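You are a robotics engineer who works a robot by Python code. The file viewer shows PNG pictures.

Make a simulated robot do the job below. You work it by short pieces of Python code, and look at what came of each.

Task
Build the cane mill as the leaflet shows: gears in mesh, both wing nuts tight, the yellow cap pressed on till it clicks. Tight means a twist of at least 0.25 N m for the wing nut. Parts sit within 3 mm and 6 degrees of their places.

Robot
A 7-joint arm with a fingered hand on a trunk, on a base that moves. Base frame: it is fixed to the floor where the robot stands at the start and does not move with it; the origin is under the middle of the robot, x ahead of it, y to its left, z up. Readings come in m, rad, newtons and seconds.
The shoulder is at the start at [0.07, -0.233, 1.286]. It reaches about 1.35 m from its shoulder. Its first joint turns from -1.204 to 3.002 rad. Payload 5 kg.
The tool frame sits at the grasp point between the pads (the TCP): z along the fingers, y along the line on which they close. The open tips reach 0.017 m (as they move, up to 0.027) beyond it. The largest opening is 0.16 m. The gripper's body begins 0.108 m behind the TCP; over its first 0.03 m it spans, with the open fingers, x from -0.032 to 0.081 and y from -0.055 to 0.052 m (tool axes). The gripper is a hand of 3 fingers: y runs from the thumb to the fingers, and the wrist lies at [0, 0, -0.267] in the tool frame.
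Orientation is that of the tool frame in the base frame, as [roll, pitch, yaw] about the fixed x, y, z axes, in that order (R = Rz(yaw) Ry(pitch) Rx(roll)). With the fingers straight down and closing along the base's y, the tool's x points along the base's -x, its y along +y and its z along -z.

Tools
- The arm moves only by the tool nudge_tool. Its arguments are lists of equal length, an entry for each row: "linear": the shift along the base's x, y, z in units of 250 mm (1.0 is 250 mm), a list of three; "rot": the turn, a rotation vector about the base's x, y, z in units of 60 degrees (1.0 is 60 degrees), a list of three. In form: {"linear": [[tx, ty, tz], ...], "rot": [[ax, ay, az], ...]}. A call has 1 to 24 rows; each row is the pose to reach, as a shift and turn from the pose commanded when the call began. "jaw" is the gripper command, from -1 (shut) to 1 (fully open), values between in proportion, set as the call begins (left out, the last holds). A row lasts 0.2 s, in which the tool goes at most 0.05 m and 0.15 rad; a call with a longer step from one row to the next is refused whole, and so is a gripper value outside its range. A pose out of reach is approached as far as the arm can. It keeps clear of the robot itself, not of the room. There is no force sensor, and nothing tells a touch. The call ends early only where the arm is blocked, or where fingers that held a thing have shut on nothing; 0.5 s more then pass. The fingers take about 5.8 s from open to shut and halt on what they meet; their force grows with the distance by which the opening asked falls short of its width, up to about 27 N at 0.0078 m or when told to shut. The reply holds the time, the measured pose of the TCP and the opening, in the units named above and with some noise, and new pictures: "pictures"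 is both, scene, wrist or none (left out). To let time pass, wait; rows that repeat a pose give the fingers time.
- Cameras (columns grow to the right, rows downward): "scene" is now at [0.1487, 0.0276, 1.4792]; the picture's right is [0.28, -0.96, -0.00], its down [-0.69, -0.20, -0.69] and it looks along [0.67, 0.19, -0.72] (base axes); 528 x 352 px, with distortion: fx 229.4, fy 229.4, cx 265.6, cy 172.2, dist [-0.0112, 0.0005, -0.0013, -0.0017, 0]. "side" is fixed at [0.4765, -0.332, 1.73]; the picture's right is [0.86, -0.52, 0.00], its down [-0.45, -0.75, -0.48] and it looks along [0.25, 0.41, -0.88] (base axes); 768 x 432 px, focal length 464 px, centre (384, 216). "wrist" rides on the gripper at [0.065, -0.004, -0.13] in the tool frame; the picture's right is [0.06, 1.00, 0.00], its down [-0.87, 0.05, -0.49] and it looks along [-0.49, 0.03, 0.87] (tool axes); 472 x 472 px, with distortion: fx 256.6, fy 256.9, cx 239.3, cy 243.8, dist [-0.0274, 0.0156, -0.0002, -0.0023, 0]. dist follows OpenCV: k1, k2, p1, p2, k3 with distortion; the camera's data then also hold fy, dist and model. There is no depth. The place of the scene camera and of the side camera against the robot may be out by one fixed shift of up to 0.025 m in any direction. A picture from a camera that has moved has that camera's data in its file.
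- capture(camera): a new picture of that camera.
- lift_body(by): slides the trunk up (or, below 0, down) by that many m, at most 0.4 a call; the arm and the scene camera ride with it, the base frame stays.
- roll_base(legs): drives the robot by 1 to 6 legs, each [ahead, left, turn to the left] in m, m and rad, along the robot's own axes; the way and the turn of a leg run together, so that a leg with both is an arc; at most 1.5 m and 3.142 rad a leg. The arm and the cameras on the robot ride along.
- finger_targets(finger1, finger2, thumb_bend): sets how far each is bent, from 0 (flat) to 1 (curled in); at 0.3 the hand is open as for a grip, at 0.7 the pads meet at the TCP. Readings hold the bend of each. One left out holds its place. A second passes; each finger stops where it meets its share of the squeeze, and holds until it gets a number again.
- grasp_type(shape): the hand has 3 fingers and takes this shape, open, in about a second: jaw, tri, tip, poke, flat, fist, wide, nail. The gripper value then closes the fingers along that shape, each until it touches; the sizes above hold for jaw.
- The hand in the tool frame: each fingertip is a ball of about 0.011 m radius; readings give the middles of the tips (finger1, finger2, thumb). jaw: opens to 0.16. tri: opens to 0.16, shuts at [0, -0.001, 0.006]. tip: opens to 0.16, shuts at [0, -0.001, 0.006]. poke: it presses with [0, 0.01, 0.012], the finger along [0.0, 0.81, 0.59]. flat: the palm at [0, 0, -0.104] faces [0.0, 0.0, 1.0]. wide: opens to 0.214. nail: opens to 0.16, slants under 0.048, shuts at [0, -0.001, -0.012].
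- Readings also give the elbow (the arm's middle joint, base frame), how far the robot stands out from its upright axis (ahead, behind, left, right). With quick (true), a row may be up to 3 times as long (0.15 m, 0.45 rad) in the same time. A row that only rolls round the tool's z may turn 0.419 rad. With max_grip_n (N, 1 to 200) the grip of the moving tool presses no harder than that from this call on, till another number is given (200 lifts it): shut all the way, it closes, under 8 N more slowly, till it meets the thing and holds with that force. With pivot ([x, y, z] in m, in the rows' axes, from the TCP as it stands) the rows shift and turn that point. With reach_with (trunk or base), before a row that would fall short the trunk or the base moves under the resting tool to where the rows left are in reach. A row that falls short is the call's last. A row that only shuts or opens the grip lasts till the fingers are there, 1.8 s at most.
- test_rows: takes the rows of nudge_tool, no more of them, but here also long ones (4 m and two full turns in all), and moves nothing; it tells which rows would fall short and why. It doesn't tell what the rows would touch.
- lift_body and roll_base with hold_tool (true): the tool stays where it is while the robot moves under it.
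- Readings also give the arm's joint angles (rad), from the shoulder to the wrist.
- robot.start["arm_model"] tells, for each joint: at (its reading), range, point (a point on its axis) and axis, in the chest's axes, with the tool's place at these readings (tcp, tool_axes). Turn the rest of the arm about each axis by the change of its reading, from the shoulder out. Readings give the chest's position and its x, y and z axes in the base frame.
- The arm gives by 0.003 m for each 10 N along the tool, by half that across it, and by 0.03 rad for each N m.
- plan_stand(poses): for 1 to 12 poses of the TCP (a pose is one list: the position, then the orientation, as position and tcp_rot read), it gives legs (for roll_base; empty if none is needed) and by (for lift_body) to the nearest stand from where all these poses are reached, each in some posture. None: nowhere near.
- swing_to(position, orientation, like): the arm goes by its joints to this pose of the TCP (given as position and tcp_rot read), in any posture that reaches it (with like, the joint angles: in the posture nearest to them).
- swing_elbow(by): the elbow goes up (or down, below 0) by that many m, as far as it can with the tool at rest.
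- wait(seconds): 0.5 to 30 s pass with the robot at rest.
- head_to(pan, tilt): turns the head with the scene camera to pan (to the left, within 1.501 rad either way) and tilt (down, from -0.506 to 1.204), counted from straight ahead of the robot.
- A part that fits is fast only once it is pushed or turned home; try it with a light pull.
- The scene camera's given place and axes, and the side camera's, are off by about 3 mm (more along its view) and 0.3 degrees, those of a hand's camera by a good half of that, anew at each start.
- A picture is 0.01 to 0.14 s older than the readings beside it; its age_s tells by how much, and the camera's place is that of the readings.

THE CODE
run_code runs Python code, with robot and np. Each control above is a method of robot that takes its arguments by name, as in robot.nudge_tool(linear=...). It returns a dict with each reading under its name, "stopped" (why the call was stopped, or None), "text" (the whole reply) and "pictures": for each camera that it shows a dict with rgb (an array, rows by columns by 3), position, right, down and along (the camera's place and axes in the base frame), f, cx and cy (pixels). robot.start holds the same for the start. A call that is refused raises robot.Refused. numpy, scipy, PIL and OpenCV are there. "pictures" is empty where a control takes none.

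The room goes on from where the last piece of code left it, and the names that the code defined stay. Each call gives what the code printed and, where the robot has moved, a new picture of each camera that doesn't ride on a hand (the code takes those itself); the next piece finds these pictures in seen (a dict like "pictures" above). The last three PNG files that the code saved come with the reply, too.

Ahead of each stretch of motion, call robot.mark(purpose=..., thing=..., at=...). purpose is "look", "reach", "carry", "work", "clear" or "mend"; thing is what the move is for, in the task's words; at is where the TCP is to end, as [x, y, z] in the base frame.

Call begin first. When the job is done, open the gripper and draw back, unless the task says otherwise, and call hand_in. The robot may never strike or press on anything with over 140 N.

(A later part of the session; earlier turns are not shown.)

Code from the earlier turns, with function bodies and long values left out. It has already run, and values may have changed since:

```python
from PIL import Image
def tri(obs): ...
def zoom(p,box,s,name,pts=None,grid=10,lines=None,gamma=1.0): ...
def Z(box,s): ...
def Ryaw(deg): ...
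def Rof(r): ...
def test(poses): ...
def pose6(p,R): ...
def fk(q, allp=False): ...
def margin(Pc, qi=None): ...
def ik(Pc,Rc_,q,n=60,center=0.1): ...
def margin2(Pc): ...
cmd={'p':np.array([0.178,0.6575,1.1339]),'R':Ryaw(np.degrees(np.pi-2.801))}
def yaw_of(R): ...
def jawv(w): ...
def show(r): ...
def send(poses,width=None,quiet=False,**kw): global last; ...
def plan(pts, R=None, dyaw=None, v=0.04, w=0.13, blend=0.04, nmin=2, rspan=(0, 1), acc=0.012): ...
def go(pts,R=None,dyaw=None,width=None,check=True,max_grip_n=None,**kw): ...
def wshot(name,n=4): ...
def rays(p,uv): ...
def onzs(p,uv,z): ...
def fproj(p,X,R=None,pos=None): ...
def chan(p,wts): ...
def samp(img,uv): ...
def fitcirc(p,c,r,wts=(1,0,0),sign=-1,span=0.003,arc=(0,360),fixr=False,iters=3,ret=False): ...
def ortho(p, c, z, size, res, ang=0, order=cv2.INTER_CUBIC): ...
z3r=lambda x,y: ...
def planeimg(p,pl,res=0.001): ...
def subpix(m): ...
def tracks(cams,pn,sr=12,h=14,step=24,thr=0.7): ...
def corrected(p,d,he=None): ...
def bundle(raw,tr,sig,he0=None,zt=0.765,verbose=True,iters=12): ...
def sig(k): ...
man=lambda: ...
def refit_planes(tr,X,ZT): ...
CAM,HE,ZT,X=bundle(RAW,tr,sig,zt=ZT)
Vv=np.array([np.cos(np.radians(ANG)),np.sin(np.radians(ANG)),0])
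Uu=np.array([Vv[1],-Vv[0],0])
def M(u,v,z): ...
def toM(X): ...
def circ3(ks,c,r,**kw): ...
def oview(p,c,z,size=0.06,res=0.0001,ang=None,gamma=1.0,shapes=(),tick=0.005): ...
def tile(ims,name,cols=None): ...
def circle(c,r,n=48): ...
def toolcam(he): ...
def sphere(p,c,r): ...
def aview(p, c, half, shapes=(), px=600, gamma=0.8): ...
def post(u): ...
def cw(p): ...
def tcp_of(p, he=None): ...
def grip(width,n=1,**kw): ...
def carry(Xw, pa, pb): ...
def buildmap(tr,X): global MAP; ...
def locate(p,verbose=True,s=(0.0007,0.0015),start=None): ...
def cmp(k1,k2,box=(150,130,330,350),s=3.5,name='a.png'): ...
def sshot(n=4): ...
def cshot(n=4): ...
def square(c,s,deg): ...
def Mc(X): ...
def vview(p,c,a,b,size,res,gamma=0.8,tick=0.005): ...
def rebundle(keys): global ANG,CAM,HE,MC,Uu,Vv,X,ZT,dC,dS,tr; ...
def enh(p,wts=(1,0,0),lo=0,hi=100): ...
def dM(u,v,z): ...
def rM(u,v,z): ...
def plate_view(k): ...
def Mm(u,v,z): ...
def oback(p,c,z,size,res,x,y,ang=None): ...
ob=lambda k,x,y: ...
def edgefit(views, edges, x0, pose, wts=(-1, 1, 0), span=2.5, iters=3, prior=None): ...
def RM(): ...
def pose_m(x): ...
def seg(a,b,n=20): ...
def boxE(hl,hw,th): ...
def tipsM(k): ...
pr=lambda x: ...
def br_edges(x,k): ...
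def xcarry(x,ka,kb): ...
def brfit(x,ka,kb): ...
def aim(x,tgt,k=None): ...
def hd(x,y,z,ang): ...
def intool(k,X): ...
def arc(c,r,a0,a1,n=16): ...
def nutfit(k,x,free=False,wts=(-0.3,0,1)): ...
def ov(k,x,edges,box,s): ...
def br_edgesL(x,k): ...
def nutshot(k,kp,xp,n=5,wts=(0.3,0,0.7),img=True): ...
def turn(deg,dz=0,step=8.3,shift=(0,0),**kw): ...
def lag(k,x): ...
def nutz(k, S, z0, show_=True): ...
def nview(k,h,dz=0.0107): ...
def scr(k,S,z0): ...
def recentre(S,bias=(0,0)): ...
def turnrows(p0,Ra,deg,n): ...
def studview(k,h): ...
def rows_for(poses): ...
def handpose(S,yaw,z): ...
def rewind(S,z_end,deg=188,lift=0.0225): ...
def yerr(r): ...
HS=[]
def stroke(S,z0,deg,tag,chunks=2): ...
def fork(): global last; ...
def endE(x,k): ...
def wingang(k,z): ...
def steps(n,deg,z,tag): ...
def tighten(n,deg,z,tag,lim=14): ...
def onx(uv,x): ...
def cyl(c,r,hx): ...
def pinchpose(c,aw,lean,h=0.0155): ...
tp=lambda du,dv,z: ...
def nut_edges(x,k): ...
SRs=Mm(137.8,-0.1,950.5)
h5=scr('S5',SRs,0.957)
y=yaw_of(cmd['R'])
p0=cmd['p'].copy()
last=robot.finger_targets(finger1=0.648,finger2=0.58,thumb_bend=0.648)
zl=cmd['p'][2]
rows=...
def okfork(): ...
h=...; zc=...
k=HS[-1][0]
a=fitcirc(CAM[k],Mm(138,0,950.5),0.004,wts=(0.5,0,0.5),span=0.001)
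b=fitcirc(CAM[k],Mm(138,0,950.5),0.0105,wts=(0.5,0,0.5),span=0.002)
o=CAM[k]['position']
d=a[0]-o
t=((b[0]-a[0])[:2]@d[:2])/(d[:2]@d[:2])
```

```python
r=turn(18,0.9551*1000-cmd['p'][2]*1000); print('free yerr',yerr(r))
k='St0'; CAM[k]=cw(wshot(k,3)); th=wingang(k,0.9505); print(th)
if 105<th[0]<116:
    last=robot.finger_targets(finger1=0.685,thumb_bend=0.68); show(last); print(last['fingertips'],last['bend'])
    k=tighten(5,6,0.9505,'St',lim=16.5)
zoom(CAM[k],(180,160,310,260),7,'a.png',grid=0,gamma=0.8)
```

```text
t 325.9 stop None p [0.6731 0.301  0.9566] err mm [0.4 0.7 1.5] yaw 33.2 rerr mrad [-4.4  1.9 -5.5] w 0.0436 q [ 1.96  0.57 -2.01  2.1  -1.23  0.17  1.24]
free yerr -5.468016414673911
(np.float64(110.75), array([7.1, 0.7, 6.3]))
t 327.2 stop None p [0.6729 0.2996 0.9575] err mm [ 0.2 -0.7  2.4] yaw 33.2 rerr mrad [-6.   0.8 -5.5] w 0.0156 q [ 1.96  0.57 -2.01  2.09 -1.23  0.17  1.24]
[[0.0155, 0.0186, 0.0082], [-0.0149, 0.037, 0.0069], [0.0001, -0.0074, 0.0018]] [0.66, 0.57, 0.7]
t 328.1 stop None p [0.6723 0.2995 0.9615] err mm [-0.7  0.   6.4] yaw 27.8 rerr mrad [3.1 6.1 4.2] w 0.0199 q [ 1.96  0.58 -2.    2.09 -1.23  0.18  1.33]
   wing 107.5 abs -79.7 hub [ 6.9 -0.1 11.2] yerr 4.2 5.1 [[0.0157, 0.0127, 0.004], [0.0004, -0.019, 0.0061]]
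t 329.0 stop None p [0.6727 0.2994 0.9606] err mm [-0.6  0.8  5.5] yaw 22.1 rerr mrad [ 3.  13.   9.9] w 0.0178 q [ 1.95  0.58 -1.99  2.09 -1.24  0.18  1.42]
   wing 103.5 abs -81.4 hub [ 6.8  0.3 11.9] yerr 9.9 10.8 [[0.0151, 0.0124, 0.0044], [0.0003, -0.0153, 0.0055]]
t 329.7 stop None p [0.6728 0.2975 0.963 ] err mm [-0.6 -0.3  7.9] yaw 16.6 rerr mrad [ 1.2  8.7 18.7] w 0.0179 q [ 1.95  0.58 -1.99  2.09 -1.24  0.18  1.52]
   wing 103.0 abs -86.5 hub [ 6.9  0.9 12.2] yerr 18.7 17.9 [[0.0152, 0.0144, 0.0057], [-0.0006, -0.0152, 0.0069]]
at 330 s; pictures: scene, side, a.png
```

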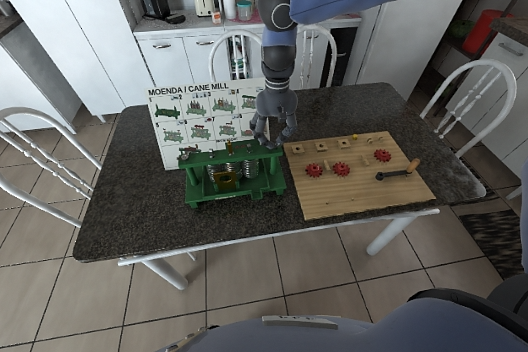

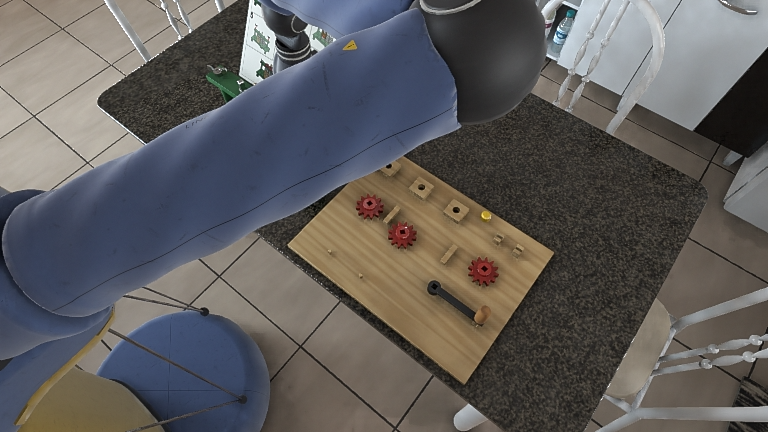

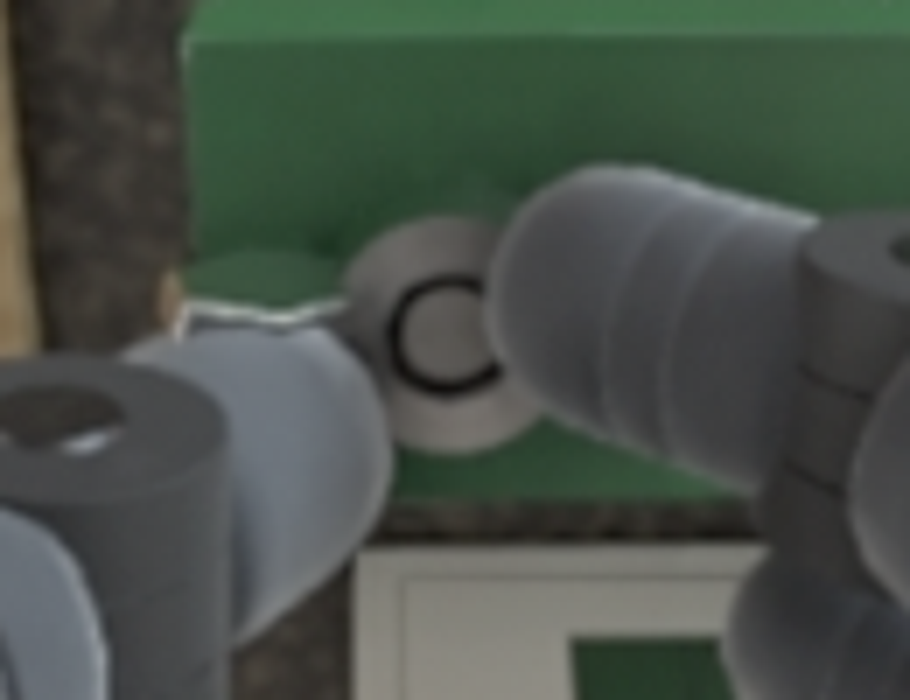

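```python
import inspect
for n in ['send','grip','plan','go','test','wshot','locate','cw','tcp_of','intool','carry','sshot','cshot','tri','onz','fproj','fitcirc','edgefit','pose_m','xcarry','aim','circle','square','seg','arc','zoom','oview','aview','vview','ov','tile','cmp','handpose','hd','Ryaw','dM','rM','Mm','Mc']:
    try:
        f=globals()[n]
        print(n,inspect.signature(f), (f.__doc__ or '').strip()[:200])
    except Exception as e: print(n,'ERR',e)
print(Mc(cmd['p']),yaw_of(cmd['R']))
print(last.keys() if isinstance(last,dict) else last)
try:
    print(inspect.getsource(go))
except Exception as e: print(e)
print(list(CAM.keys()))
```

```text
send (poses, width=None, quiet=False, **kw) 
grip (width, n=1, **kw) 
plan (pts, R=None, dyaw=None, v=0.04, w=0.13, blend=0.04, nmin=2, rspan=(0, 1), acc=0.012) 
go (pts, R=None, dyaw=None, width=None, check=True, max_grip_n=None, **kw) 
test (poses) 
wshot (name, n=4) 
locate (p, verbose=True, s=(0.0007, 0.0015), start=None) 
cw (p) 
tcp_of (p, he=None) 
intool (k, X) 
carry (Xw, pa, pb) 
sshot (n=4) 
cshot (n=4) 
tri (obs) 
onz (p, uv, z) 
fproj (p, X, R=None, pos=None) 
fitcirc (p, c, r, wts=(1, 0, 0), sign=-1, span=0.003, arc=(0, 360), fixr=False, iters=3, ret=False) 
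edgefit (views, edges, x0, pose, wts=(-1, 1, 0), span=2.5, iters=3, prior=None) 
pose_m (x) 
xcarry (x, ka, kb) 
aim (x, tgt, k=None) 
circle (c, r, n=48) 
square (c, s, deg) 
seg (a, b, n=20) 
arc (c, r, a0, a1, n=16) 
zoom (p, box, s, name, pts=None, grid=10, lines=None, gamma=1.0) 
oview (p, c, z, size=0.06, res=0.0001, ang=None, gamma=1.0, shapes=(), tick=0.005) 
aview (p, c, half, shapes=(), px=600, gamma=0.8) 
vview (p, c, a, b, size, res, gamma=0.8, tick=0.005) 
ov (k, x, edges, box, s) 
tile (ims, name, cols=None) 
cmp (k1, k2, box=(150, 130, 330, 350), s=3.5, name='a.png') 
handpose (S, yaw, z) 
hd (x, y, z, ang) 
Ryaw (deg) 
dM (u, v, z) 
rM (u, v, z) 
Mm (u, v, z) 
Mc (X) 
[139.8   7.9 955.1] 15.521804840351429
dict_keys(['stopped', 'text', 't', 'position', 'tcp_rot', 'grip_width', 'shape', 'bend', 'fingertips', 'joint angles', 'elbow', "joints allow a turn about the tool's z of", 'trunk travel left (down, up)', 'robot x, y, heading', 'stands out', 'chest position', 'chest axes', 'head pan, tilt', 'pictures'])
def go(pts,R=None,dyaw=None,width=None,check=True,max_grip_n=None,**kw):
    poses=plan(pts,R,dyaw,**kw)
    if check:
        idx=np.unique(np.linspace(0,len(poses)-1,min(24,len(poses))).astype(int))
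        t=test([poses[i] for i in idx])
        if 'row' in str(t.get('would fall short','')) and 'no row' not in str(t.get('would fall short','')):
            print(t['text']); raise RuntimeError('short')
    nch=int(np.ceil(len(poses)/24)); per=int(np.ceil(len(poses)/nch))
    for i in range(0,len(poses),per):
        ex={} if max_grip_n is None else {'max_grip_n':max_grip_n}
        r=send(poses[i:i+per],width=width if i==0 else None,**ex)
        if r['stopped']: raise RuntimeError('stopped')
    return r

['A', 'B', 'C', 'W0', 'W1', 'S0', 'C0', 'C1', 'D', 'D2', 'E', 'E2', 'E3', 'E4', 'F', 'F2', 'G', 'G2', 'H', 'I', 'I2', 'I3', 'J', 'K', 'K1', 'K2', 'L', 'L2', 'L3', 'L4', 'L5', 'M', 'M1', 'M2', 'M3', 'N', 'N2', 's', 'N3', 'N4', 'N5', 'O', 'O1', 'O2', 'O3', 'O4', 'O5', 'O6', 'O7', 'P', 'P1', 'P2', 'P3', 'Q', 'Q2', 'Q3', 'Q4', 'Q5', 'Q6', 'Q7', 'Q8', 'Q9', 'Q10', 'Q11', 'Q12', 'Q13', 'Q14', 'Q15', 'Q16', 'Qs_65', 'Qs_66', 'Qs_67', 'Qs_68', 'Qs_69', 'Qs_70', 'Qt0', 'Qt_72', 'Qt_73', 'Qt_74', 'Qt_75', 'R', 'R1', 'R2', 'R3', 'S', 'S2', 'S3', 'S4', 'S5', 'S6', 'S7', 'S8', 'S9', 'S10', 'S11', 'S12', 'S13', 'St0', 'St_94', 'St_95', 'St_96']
at 330 s; pictures: none, as the robot has not moved
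```

```python
ps=sshot(); Image.fromarray(ps['rgb']).resize((1536,864),Image.BICUBIC).save('a.png')
tile([Image.fromarray(CAM[k]['rgb']) for k in ['C','D','O','F','M','H','K','R']],'b.png',4)
```

```text
at 330 s; pictures: a.png, b.png
```

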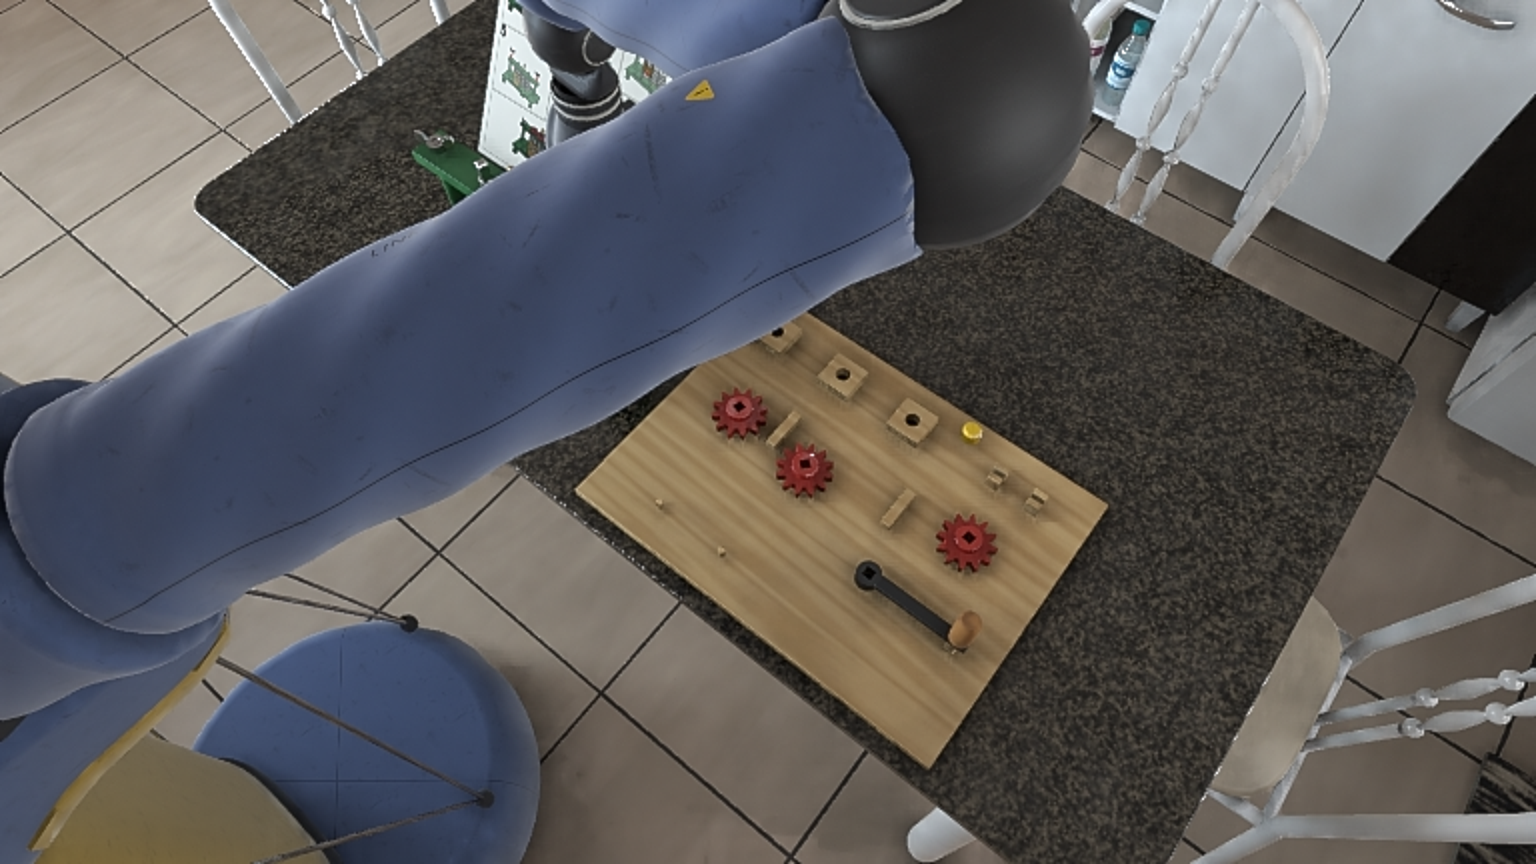

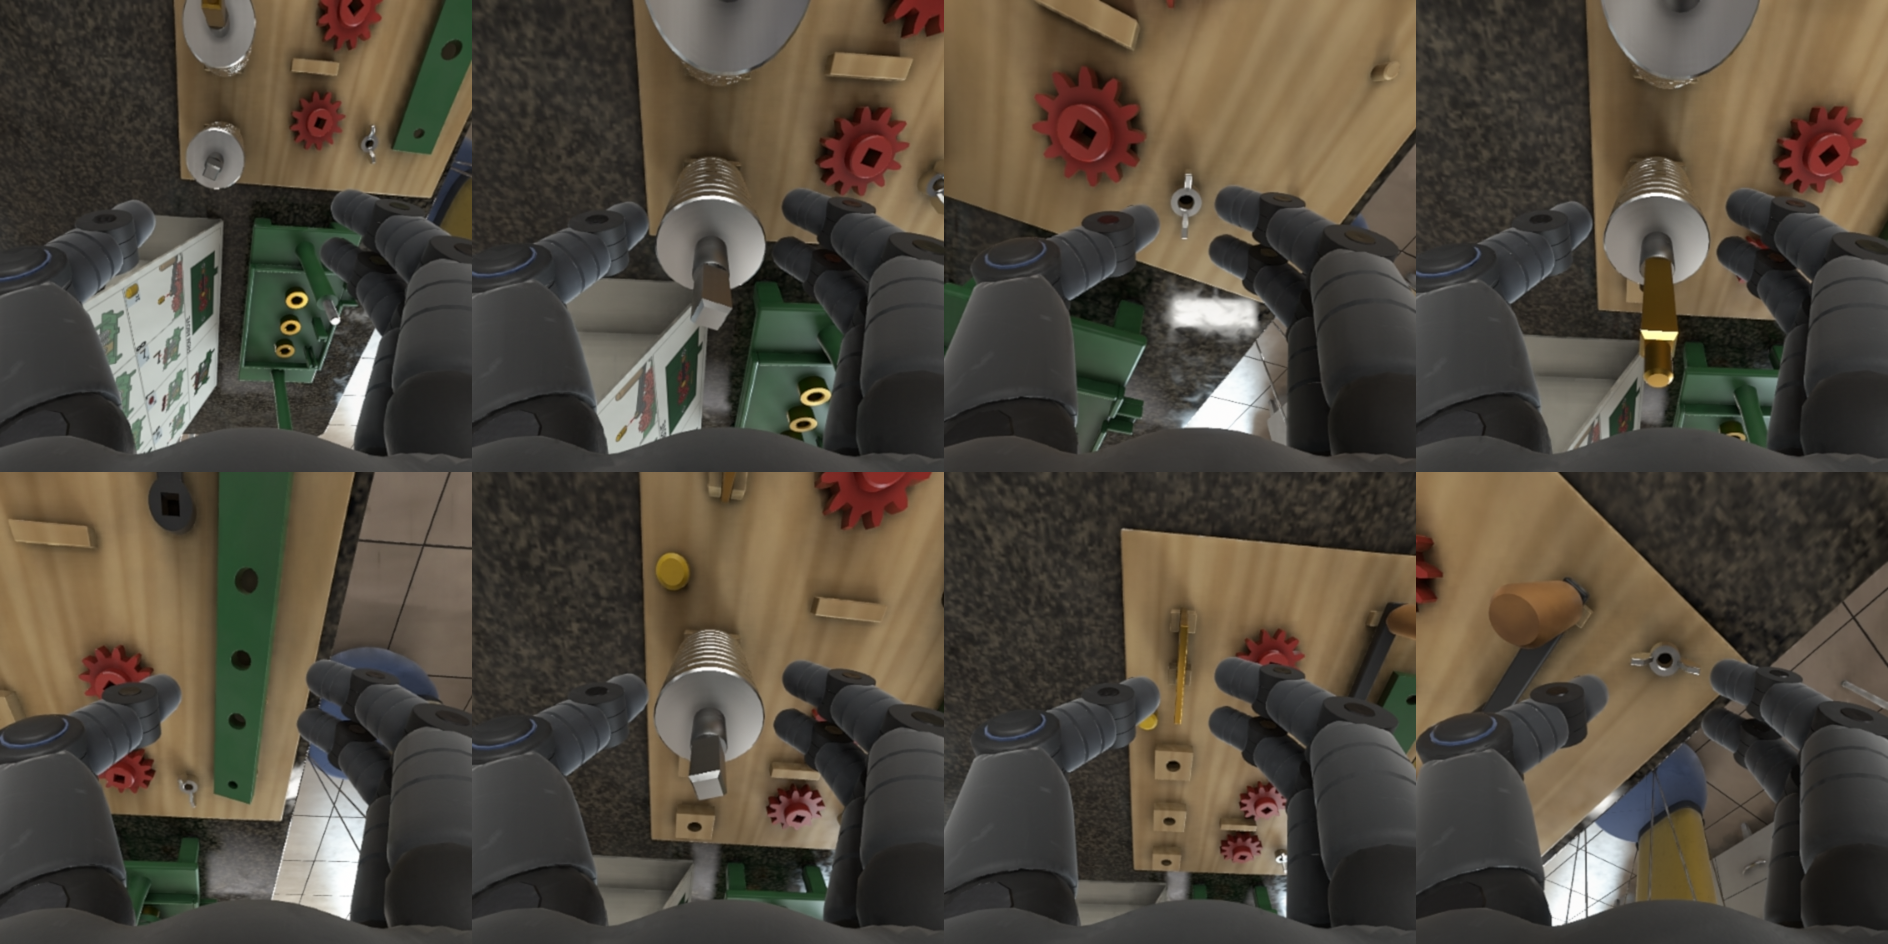

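```python
g1=Mm(298.7,7.2,790); g2=Mm(403.6,-6.2,790); g3=Mm(594.7,31.2,790)
ims=[aview(CAM[k],g,0.045,px=600) for k,g in [('D',g1),('O',g1),('C',g1),('F',g2),('H',g2),('M',g2)]]
tile(ims,'a.png',3)
ims=[oview(CAM['O'],g1,z,0.08,0.0001,gamma=0.7) for z in (0.7975,0.785)]
tile(ims,'b.png')
```

```text
at 330 s; pictures: a.png, b.png
```

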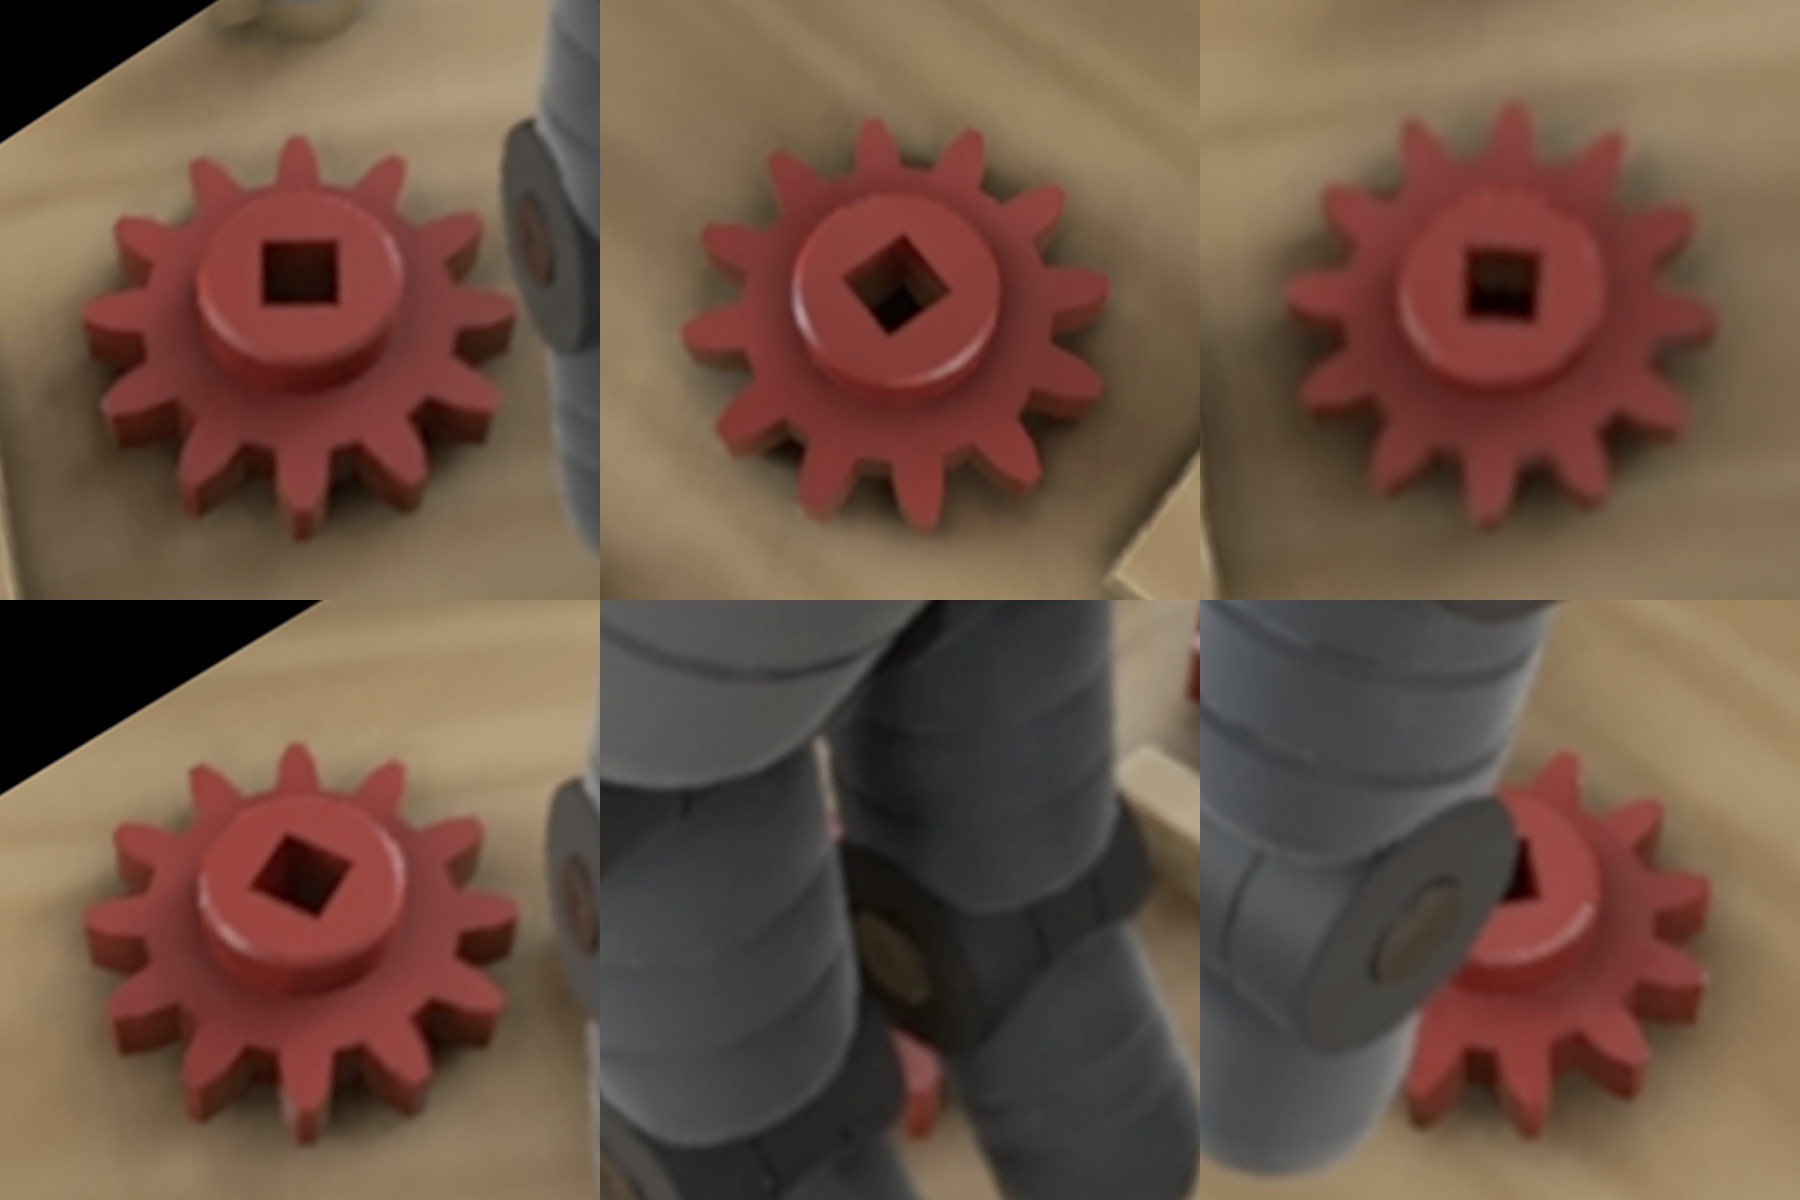

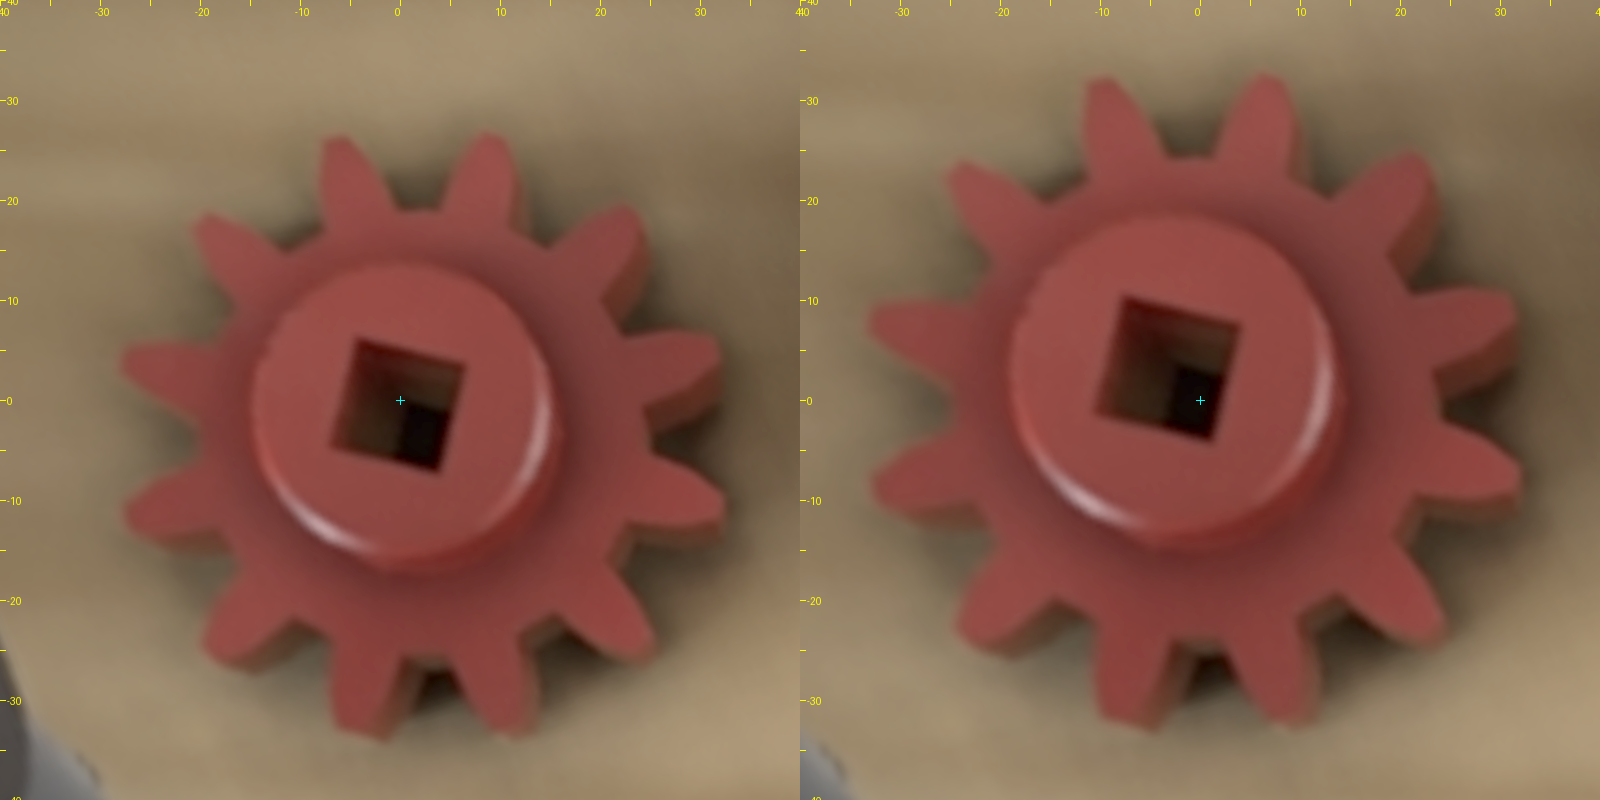

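```python
def sq_edges(s,z,n=10,m=0.15):
    c=np.array([[1,1],[-1,1],[-1,-1],[1,-1],[1,1]])*s/2
    return [np.c_[c[i]+(c[i+1]-c[i])*np.linspace(m,1-m,n)[:,None],np.full(n,z)] for i in range(4)]
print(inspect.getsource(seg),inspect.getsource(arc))
# hole at hub top
ed=lambda x,k: sq_edges(x[6],0)
pr=lambda x:np.r_[x[3]*100,x[4]*100]
xs,e,n=edgefit(['D','O','C'],ed,[298.7,7.2,797,0,0,-14,11.3],pose_m,wts=(1,0,0),prior=pr); print(np.round(xs,2),e,n)
# teeth top outline: find z by consistency of centres between views
from scipy.ndimage import map_coordinates
def outline(k,c,z):
    a=np.radians(np.arange(0,360,1.)); r=np.arange(20,37,0.1)
    X=Mm(c[0],c[1],z)+ (np.cos(a)[:,None,None]*Uu+np.sin(a)[:,None,None]*Vv)*r[None,:,None]/1000
    img=chan(CAM[k],(1,-1,0)); return samp(img,fproj(CAM[k],X))
ims=[]
for z in (783,785,787):
    ims+= [oview(CAM[k],Mm(xs[0],xs[1],z),z/1000,0.075,0.00015,gamma=0.7,shapes=[circle(Mm(xs[0],xs[1],z),0.0335),circle(Mm(xs[0],xs[1],z),0.024)]) for k in ['D','O','C']]
tile(ims,'a.png',3)
```

```text
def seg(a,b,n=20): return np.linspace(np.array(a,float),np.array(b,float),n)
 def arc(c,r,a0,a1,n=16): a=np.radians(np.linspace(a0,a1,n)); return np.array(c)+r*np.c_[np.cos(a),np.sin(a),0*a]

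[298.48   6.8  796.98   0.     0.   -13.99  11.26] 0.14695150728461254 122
at 330 s; pictures: a.png
```

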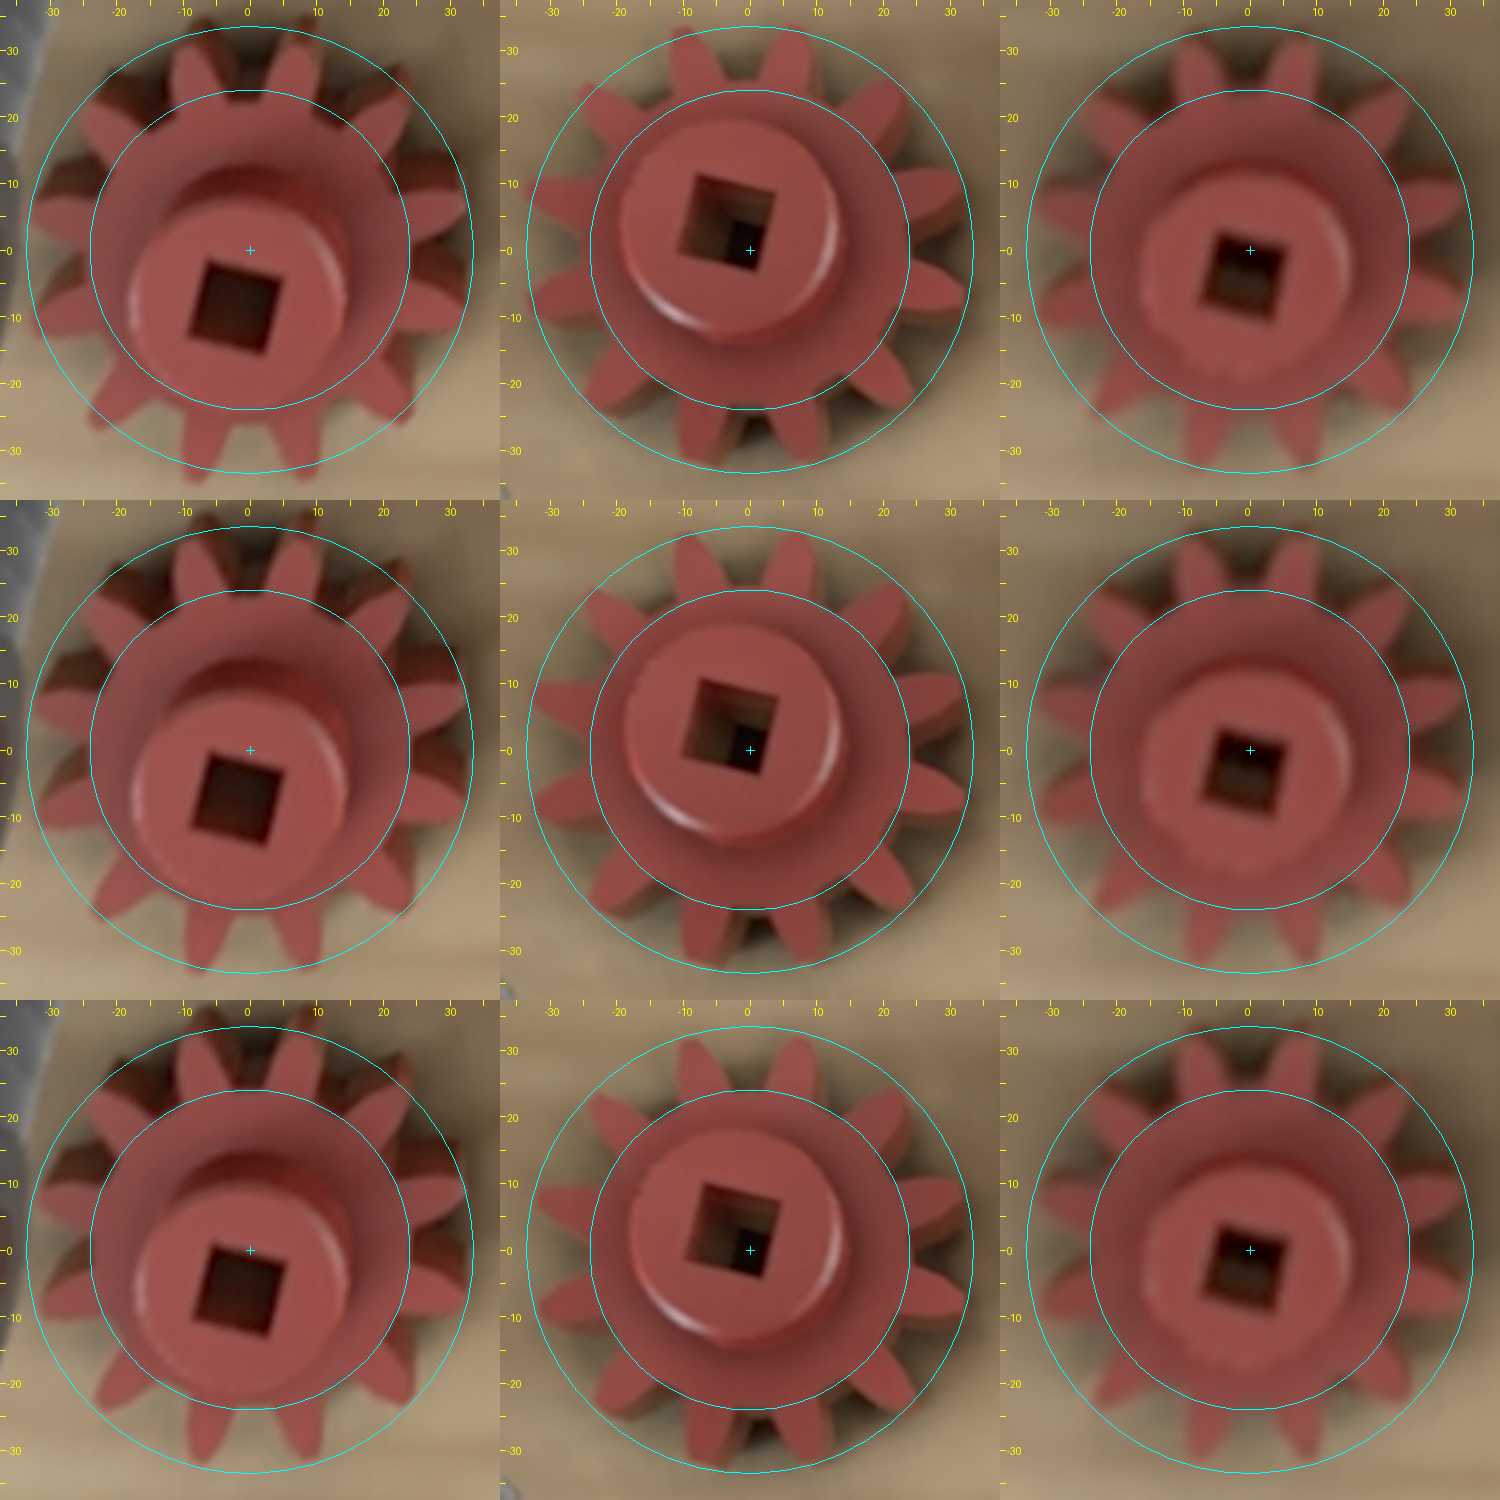

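```python
def tooth_edges(z,rt=33.3,w0=3.6,w1=3.05,w2=1.35,rr=24.0):
    # flanks of 12 teeth: half width w0 at root, w1 at mid, w2 at tip ; returns (points, outward normal)
    out=[]
    r=np.linspace(rr+1.5,rt-1.2,5); hw=np.polyval(np.polyfit([rr,(rr+rt)/2,rt],[w0,w1,w2],2),r)
    for i in range(12):
        a=np.radians(30*i); e=np.array([np.cos(a),np.sin(a),0]); t=np.array([-np.sin(a),np.cos(a),0])
        for s in (1,-1):
            out.append((r[:,None]*e+s*hw[:,None]*t+[0,0,z], s*t*0.97+e*0.25))
    return out
def vis_sel(x,k,marg=0.02):
    R,t=pose_m(np.array(x)); cp=np.linalg.solve(R,CAM[k]['position']-t); sel=[]
    for j,(E,N) in enumerate(tooth_edges(-11)):
        d=cp-E.mean(0); d/=np.linalg.norm(d)
        if d@N<-marg: sel.append(j)
    return sel
x0=[298.5,6.8,797,0,0,-14,11.3,-11,3.6,3.05,1.35]
SEL={k:vis_sel(x0,k) for k in ['D','O','C']}
def ed(x,k):
    T=tooth_edges(x[7],33.3,*x[8:11]); return sq_edges(x[6],0)+[T[j][0] for j in SEL[k]]
xs,e,n=edgefit(['D','O','C'],ed,x0,pose_m,wts=(1,-1,0),prior=pr); print(np.round(xs,2),e,n)
x0=[403.6,-6.2,797,0,0,45,11.3,-11,*xs[8:]]
SEL={k:vis_sel(x0,k) for k in ['F']}
x2,e,n=edgefit(['F'],ed,x0,pose_m,wts=(1,-1,0),prior=lambda x:np.r_[pr(x),(x[2]-xs[2])*100]); print(np.round(x2,2),e,n)
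SEL={k:vis_sel(xs,k) for k in ['D','O','C']}
def bx(k,X,h): u,v=fproj(CAM[k],X); return (int(u-h),int(v-h),int(u+h),int(v+h))
tile([ov(k,xs,ed,bx(k,g1,65),6) for k in ['D','O']],'a.png')
print({k:last[k] for k in ['fingertips','bend','grip_width']})
```

```text
[298.51   6.83 796.97   0.    -0.   -13.9   11.12 -10.36   3.75   3.11   1.24] 0.15763915687674313 302
[403.42  -5.9  796.97   0.    -0.    50.32  11.33 -10.06   3.4    2.98   0.94] 0.13927997701359457 103
{'fingertips': [[0.0152, 0.0144, 0.0057], [-0.0149, 0.037, 0.0069], [-0.0006, -0.0152, 0.0069]], 'bend': [0.69, 0.57, 0.7], 'grip_width': 0.0179}
at 330 s; pictures: a.png
```

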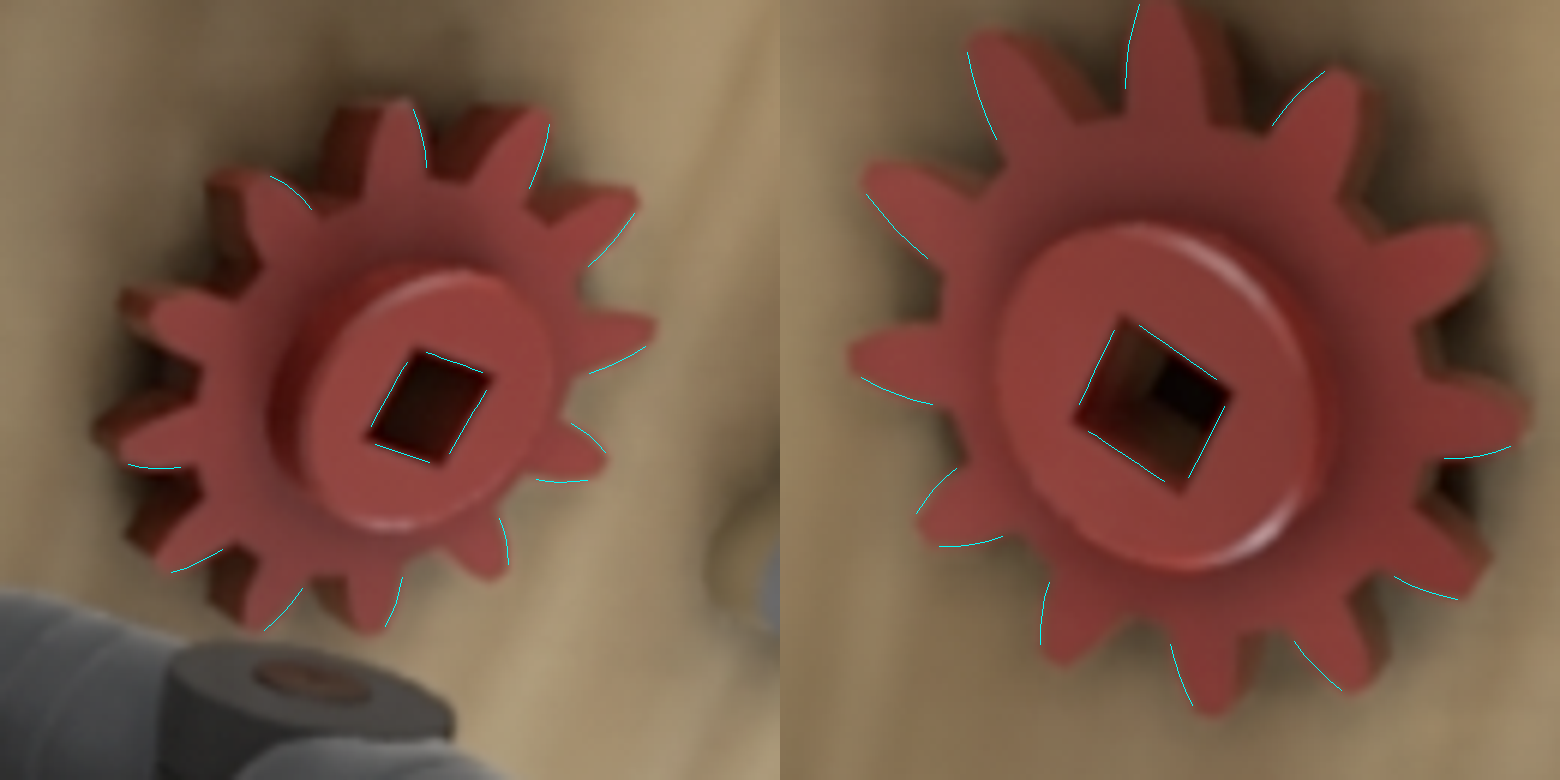

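```python
G1=xs.copy(); G2=x2.copy()
y_=yaw_of(cmd['R'])
P=[handpose(SRs,y_+a,z) for a,z in [(5,0.961),(8,0.963),(9,0.965),(10,0.972),(10,0.984),(12,1.002)]]
robot.mark(purpose="clear",thing="wing nut",at=[float(v) for v in P[-1][0]])
r=send(P,width=0.056)
CAM['T']=locate(wshot('T'))
tile([Image.fromarray(CAM['T']['rgb']).resize((944,944),Image.BICUBIC),aview(CAM['T'],Mm(138,0,950),0.04,px=700)],'a.png')
# g3 in the side picture
CAM['s']=sshot()
tile([oview(CAM['s'],g,0.7867,0.08,0.00015,gamma=0.7) for g in (g1,g2,g3)],'b.png')
```

```text
t 331.5 stop None p [0.6736 0.2986 1.0018] err mm [ 0.6 -0.9 -0.2] yaw 27.5 rerr mrad [0.9 6.1 0.2] w 0.0576 q [ 2.04  0.58 -2.01  2.1  -1.23  0.25  1.34]
locate n 173 med 0.08 d [ 1.  -1.  -0.8 -0.1 -1.8  0.2] | tcpM [ 138.8    8.2 1001.8] tcp-cmd [ 0.2 -0.6 -0.2] rot [ 1.5  5.4 -0.9]
at 332 s; pictures: scene, side, a.png, b.png
```

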